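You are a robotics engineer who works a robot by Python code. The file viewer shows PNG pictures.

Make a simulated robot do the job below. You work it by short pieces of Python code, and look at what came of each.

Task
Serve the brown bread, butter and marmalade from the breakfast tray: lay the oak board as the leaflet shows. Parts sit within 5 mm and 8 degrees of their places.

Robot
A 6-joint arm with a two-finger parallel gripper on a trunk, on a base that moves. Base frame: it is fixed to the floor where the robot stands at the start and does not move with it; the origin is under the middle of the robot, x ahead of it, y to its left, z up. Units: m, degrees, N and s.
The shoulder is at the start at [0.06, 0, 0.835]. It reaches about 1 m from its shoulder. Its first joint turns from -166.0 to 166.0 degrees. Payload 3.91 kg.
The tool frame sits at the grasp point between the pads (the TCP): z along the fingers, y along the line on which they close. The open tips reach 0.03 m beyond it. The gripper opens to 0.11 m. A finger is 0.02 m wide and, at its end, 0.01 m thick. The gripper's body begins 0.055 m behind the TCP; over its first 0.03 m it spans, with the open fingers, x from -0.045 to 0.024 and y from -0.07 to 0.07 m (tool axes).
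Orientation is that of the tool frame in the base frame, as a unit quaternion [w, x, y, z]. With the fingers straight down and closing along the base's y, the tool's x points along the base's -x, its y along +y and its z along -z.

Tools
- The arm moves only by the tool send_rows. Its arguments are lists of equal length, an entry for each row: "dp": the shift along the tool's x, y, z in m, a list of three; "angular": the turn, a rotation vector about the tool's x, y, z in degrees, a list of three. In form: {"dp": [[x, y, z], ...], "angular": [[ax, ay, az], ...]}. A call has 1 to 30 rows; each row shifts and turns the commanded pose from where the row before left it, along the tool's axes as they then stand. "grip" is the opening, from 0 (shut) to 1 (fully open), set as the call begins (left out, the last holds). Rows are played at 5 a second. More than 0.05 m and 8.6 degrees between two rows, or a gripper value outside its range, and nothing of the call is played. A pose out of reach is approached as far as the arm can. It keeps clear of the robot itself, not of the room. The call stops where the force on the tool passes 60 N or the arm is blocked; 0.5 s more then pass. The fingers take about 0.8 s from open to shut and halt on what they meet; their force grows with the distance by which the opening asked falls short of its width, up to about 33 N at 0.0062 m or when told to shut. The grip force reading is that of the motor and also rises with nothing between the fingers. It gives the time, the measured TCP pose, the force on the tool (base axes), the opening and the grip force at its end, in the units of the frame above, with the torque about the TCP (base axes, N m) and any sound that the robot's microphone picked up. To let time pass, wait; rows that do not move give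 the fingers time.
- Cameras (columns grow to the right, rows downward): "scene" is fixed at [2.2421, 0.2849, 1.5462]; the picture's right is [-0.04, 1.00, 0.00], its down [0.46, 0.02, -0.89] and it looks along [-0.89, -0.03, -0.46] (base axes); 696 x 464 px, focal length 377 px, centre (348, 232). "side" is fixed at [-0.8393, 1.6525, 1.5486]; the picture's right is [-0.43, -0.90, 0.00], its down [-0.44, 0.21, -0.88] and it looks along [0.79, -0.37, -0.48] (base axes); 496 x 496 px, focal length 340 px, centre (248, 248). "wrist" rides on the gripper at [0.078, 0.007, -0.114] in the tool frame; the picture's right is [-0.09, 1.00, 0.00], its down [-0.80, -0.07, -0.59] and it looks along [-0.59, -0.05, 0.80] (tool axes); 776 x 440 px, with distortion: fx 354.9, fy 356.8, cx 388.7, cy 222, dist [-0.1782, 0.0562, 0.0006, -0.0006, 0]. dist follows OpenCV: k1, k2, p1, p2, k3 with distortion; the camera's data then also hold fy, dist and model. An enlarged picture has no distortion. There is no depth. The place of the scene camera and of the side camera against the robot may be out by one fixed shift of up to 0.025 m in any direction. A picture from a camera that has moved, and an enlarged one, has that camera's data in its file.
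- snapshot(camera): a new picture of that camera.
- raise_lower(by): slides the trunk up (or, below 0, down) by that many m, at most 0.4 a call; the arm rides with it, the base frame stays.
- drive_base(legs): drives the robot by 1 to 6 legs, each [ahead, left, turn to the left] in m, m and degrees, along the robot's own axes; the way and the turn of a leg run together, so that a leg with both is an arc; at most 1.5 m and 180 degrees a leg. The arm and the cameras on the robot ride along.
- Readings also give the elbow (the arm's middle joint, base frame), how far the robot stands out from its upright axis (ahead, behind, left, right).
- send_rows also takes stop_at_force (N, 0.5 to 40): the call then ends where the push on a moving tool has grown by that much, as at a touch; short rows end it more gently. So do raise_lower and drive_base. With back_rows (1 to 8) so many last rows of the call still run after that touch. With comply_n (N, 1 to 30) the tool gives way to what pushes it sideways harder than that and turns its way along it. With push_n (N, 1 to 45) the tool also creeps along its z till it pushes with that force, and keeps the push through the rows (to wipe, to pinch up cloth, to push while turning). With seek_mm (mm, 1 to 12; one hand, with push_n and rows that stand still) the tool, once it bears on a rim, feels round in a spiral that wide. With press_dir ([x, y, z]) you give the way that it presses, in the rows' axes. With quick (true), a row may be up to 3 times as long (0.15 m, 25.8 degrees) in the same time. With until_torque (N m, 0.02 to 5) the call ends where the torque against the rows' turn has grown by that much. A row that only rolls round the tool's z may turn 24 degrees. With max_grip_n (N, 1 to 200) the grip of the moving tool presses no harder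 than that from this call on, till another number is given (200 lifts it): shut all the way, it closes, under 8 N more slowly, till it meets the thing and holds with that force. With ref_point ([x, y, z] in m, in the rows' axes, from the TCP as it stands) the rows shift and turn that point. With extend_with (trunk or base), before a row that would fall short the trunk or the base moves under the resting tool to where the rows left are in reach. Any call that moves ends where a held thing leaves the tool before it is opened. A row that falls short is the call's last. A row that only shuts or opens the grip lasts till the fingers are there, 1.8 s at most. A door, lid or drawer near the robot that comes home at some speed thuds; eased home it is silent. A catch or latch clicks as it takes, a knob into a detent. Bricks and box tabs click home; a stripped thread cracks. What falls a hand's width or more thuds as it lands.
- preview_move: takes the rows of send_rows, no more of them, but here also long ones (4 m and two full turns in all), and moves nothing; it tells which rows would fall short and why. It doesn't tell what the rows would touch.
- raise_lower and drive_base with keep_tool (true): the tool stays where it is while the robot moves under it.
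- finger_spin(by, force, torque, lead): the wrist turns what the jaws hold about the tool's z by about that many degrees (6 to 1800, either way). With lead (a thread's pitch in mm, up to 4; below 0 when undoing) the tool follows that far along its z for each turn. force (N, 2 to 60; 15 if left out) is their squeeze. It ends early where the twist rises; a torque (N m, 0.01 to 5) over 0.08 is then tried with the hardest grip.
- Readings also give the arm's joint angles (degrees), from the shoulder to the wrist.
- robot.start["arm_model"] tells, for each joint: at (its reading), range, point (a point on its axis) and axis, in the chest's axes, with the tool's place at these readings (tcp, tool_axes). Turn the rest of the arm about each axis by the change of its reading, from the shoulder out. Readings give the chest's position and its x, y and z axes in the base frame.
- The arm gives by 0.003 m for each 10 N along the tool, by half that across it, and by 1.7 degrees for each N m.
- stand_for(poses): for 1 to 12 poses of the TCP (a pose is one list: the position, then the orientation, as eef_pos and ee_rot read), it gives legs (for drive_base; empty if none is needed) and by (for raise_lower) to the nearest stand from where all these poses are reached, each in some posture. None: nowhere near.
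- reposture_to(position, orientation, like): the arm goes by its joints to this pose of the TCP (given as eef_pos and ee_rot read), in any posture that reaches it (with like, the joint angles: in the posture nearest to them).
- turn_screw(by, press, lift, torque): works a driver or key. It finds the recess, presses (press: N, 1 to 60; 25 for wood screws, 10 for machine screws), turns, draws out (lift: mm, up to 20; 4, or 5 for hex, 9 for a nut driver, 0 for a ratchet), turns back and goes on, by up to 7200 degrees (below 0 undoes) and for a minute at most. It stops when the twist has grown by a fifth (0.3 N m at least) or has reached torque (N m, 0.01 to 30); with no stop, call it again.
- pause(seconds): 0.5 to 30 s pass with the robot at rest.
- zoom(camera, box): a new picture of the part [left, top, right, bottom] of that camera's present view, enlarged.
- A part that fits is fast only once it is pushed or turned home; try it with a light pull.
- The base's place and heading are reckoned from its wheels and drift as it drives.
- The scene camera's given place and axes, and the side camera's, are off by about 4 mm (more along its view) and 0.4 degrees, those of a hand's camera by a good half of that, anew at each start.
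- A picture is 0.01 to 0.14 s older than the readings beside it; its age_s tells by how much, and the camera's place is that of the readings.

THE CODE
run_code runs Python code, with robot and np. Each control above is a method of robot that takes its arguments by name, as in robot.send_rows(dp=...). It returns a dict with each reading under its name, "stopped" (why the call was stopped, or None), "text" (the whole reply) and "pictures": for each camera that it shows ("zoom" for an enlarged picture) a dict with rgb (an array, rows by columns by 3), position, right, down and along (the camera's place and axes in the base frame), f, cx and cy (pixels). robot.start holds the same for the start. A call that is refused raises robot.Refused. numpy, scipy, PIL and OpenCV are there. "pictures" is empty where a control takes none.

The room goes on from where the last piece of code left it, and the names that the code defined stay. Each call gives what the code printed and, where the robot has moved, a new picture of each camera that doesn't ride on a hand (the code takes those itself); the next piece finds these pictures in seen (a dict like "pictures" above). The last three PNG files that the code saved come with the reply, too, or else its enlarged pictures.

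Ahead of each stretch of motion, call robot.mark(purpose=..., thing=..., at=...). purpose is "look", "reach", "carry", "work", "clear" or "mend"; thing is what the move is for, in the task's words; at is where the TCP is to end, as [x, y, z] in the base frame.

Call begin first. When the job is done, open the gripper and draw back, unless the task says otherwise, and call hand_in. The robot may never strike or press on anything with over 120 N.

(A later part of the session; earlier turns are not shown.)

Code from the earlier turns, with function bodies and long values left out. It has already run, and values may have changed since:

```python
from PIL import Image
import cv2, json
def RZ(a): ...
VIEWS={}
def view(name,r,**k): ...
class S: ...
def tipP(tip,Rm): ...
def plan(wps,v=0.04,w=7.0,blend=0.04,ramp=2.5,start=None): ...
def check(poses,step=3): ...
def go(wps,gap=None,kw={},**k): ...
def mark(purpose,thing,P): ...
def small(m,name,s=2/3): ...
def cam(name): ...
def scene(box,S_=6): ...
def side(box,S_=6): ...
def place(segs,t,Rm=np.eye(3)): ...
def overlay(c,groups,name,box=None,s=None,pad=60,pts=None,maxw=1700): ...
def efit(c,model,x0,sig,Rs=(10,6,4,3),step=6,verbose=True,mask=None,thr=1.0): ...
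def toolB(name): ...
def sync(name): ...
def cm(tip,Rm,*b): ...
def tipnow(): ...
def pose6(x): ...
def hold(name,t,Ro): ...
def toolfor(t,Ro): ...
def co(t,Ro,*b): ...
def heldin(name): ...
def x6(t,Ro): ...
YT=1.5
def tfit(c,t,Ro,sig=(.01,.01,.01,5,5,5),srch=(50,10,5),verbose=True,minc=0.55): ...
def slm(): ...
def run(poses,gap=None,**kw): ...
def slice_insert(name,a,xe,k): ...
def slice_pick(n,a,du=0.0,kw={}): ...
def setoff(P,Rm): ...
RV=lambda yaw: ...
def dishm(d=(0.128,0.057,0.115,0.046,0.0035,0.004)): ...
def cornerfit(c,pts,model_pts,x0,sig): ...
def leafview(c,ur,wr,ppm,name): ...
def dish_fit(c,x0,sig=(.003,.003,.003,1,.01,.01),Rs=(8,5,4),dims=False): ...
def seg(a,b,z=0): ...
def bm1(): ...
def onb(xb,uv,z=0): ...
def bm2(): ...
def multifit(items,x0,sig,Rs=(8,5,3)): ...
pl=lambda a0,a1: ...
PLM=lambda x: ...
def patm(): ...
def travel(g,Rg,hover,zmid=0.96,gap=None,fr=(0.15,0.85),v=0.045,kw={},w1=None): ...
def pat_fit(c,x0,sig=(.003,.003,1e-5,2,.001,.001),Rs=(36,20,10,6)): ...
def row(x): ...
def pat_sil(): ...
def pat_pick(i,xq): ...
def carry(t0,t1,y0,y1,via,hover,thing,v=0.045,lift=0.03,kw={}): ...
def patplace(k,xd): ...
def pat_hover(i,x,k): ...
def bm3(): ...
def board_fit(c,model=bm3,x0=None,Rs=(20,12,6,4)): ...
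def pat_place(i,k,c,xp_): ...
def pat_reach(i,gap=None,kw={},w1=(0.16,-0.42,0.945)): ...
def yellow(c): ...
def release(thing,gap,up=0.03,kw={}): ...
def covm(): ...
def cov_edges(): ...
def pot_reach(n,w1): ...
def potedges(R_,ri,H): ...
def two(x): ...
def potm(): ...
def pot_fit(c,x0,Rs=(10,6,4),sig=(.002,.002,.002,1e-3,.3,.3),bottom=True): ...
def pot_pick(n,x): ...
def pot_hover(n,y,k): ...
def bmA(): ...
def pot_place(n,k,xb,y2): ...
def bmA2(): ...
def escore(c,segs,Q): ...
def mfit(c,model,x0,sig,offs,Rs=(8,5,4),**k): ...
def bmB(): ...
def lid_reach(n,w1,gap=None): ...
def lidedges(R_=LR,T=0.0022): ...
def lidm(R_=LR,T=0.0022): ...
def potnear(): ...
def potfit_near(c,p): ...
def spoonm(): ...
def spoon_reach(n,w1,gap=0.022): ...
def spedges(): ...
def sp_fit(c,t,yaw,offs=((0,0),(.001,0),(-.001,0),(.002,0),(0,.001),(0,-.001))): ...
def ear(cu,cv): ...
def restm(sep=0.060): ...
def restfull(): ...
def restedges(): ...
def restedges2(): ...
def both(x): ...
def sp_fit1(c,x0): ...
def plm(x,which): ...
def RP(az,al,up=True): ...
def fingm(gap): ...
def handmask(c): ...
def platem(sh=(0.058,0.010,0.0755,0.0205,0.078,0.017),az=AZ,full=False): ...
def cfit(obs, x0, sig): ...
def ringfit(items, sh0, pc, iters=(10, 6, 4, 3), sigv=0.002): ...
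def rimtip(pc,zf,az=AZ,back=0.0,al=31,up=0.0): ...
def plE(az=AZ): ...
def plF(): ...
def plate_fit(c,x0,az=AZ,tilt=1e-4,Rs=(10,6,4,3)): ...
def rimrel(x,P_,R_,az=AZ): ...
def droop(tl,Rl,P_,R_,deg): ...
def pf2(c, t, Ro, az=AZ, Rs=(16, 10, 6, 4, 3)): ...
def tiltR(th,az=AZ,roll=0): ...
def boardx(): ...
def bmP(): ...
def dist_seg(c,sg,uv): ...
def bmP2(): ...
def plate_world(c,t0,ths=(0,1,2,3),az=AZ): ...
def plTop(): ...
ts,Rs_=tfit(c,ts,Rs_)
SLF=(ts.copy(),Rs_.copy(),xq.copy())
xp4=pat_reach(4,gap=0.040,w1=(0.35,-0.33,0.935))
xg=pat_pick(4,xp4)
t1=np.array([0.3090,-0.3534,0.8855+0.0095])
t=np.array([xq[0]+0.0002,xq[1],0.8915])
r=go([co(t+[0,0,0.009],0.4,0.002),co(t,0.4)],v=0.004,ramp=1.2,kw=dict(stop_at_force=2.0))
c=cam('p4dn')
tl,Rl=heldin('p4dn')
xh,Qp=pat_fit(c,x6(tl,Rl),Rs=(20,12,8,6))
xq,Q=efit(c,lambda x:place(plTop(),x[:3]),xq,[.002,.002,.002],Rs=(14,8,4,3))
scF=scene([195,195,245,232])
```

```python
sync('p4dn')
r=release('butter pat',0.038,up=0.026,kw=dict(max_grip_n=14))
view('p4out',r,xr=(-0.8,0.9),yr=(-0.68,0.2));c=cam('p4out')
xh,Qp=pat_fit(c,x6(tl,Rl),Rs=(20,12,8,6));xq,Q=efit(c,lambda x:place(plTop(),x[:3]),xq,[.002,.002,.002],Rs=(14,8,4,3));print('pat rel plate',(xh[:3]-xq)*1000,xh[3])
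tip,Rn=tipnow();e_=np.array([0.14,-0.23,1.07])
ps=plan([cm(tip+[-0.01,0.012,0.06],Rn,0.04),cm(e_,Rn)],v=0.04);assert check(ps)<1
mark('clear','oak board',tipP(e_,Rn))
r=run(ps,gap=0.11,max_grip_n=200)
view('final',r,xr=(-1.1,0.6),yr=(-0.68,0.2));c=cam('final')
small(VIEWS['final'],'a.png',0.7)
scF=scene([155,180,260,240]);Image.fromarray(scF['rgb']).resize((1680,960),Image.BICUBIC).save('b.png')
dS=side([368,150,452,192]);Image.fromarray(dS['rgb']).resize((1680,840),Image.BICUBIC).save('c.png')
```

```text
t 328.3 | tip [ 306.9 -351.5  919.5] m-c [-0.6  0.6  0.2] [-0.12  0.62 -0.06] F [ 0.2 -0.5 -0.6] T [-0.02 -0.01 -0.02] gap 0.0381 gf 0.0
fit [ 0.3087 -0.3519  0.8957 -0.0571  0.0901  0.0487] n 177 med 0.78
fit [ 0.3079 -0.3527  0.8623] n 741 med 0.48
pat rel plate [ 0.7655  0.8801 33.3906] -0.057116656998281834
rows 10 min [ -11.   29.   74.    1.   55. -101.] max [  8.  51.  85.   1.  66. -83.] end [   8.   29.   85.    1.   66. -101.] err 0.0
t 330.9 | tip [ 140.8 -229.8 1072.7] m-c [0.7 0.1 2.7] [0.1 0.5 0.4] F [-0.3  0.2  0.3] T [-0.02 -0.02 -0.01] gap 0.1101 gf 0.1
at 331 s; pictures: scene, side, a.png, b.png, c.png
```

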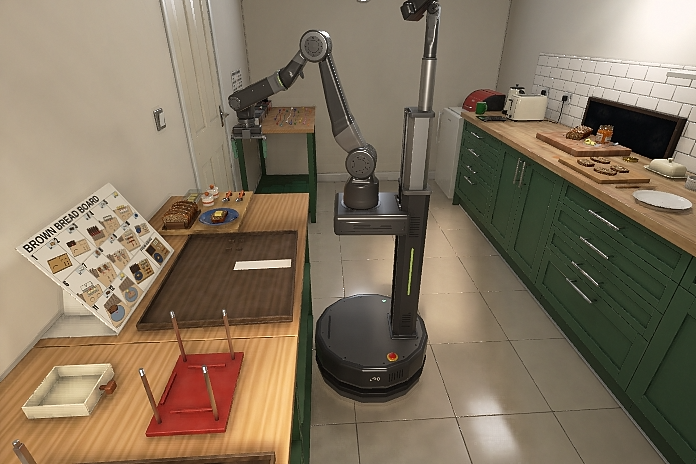

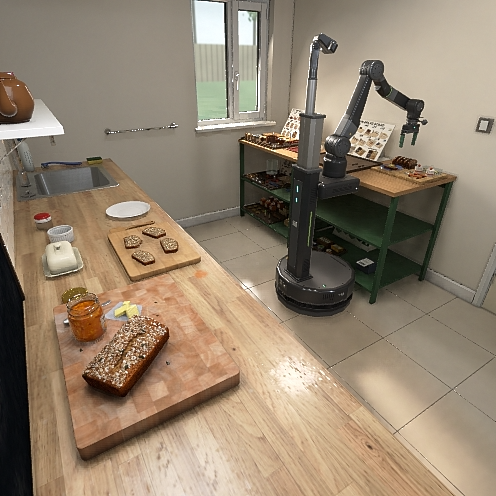

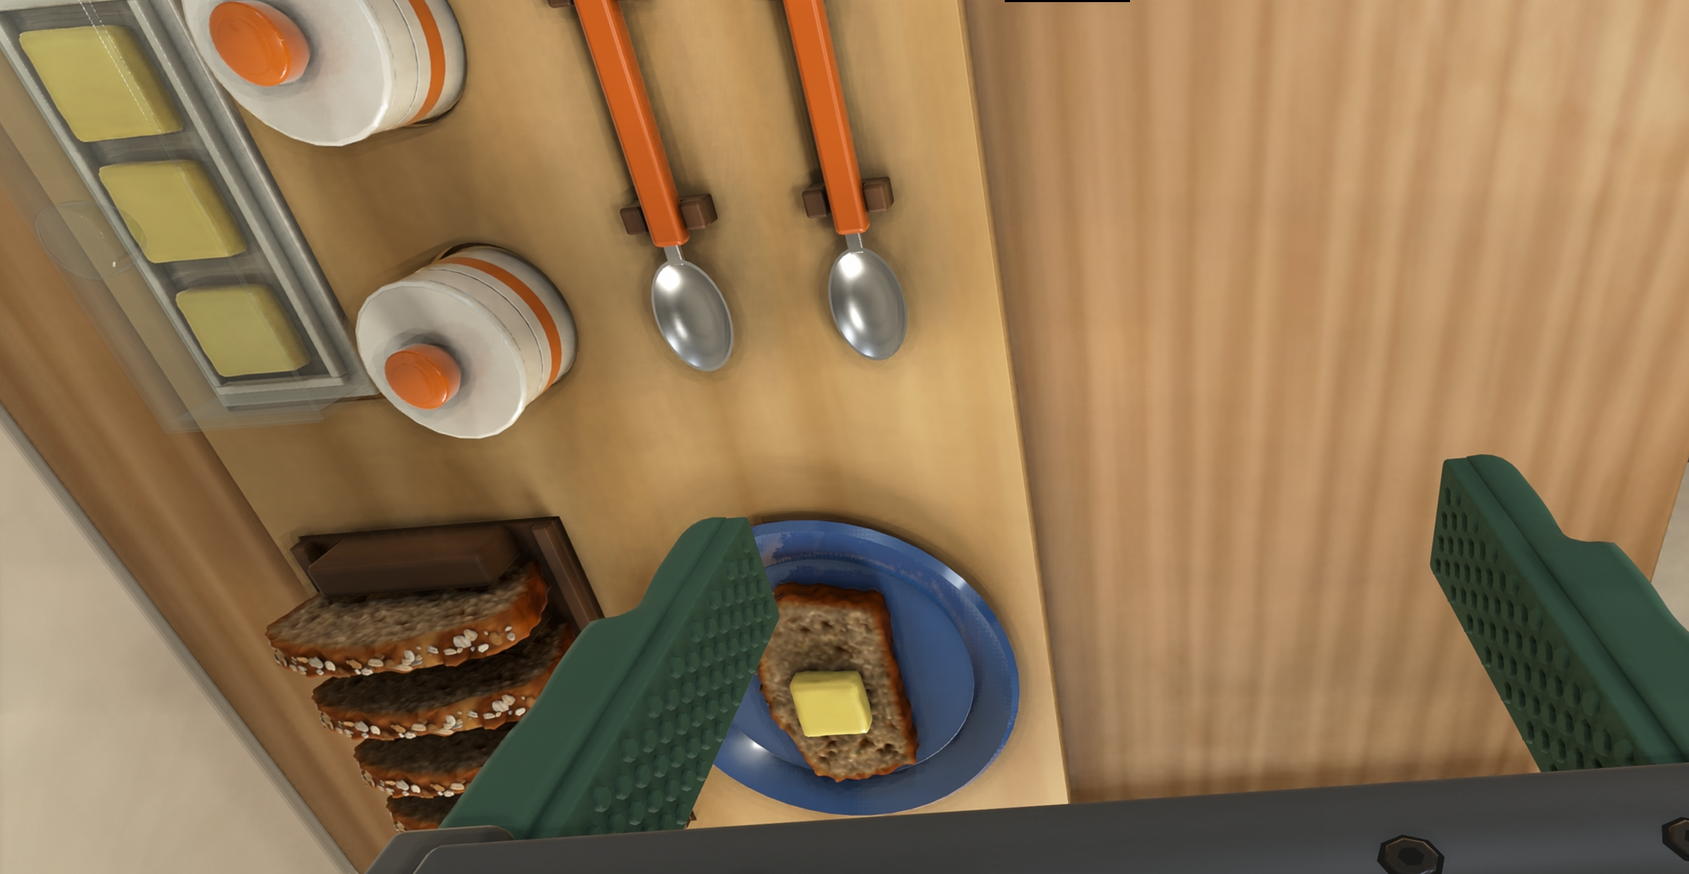

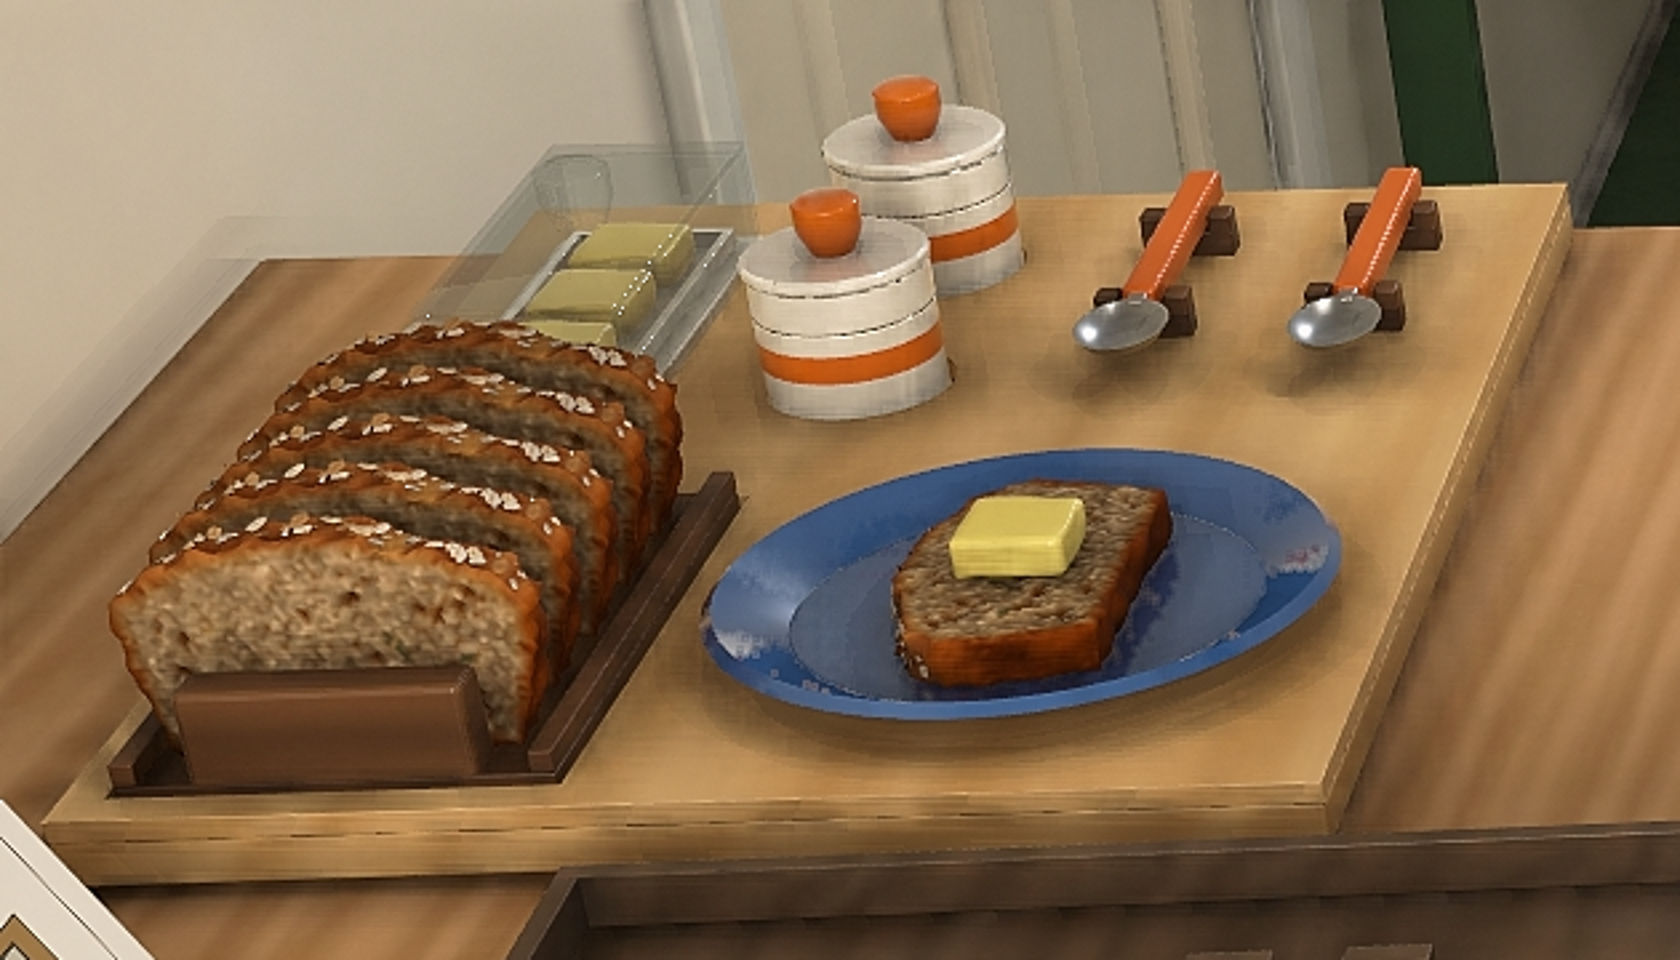

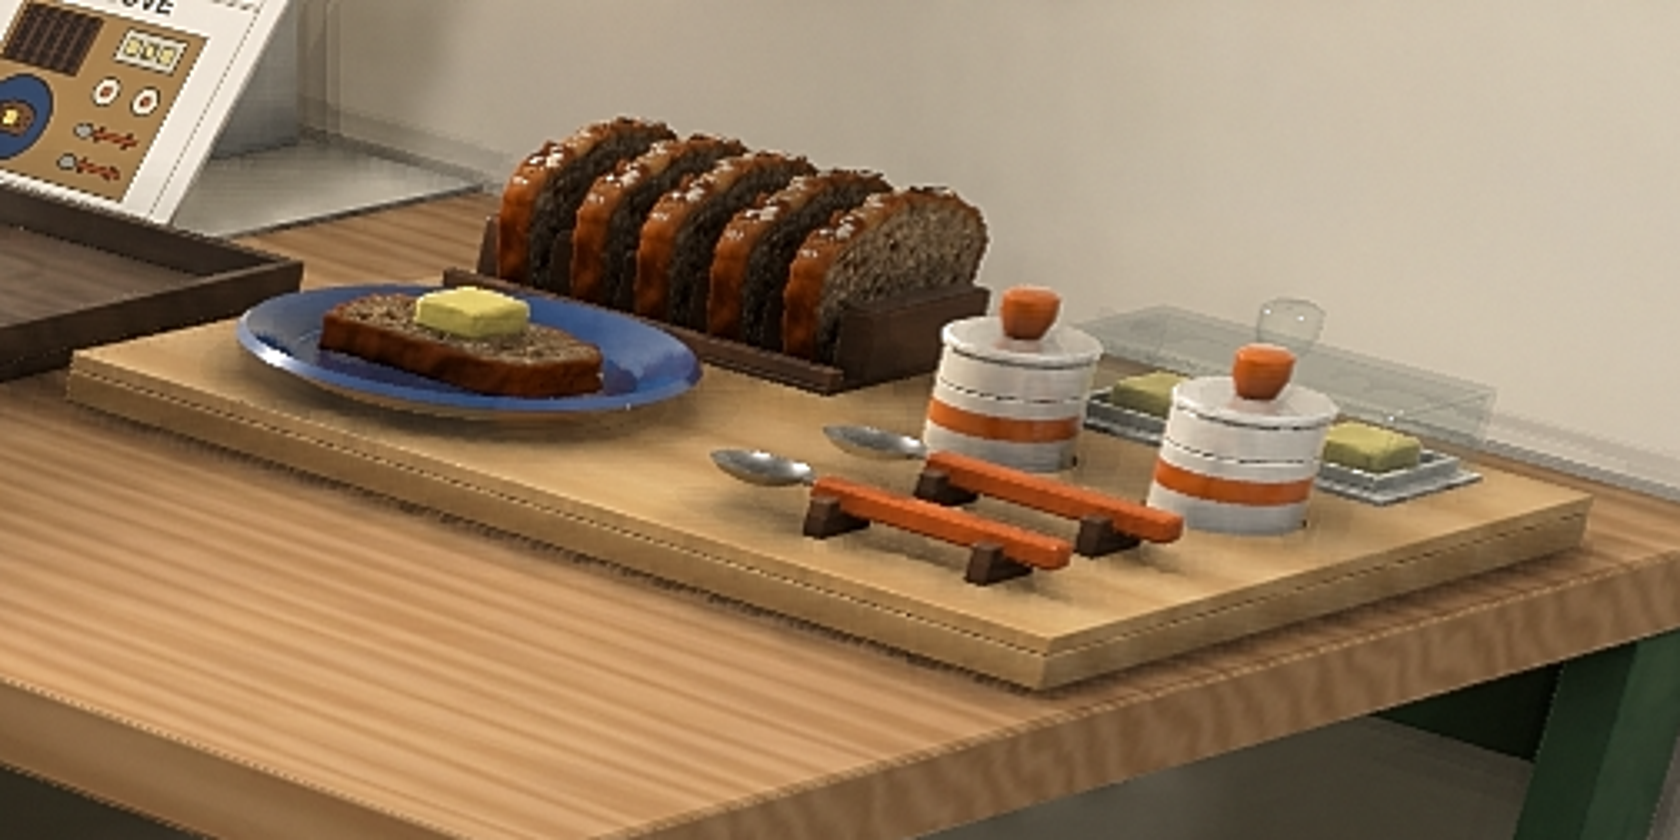

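```python
a=robot.start['pictures']['scene']['rgb'];b=seen['scene']['rgb'];a2=robot.start['pictures']['side']['rgb'];b2=seen['side']['rgb']
df=lambda a,b:np.clip(np.abs(cv2.GaussianBlur(a,(0,0),1).astype(int)-cv2.GaussianBlur(b,(0,0),1).astype(int))*4,0,255).astype(np.uint8)
Image.fromarray(np.concatenate([a,b,df(a,b)],1)).save('a.png')
Image.fromarray(np.concatenate([a2,b2,df(a2,b2)],1)).save('b.png')
```

```text
at 331 s; pictures: b.png
```

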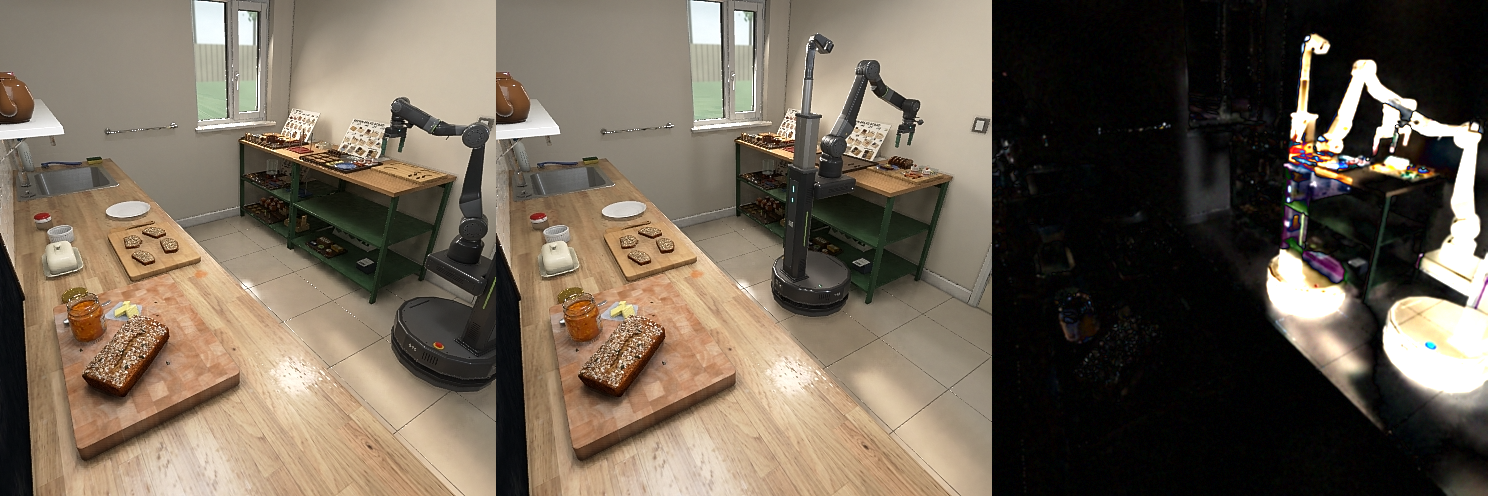

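```python
Image.fromarray(np.concatenate([a[150:,:420],b[150:,:420],df(a,b)[150:,:420]],1)).resize((1764,440),Image.BICUBIC).save('a.png')
```

```text
at 331 s; pictures: a.png
```

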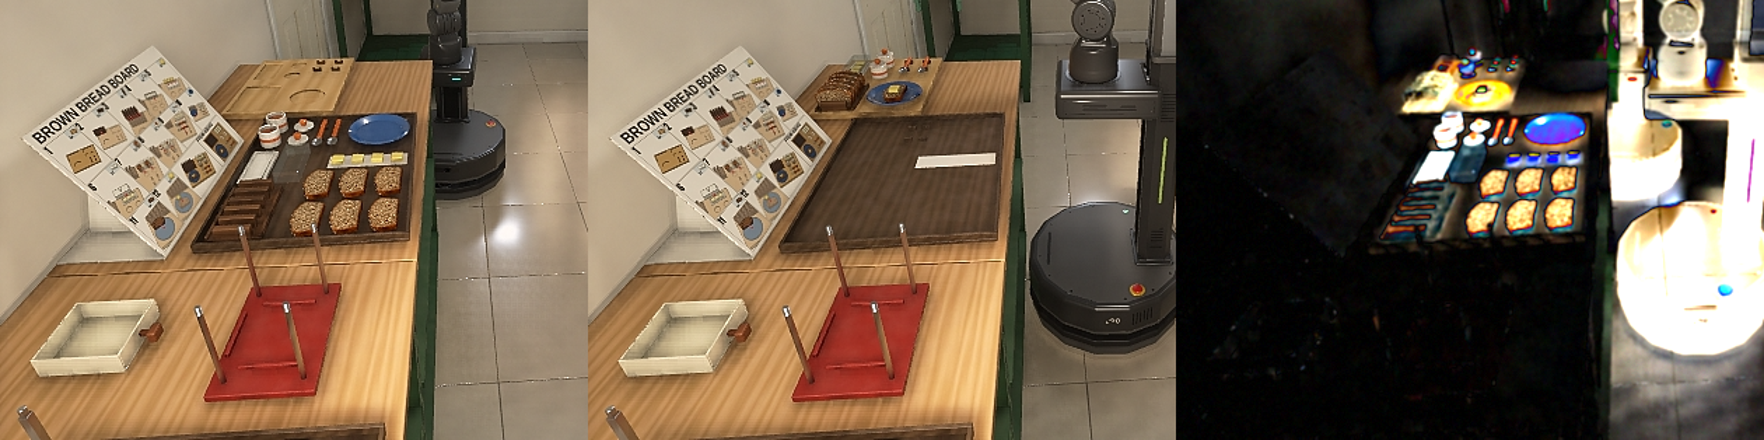

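Request:
hand_in()

```text
Handed in.
```

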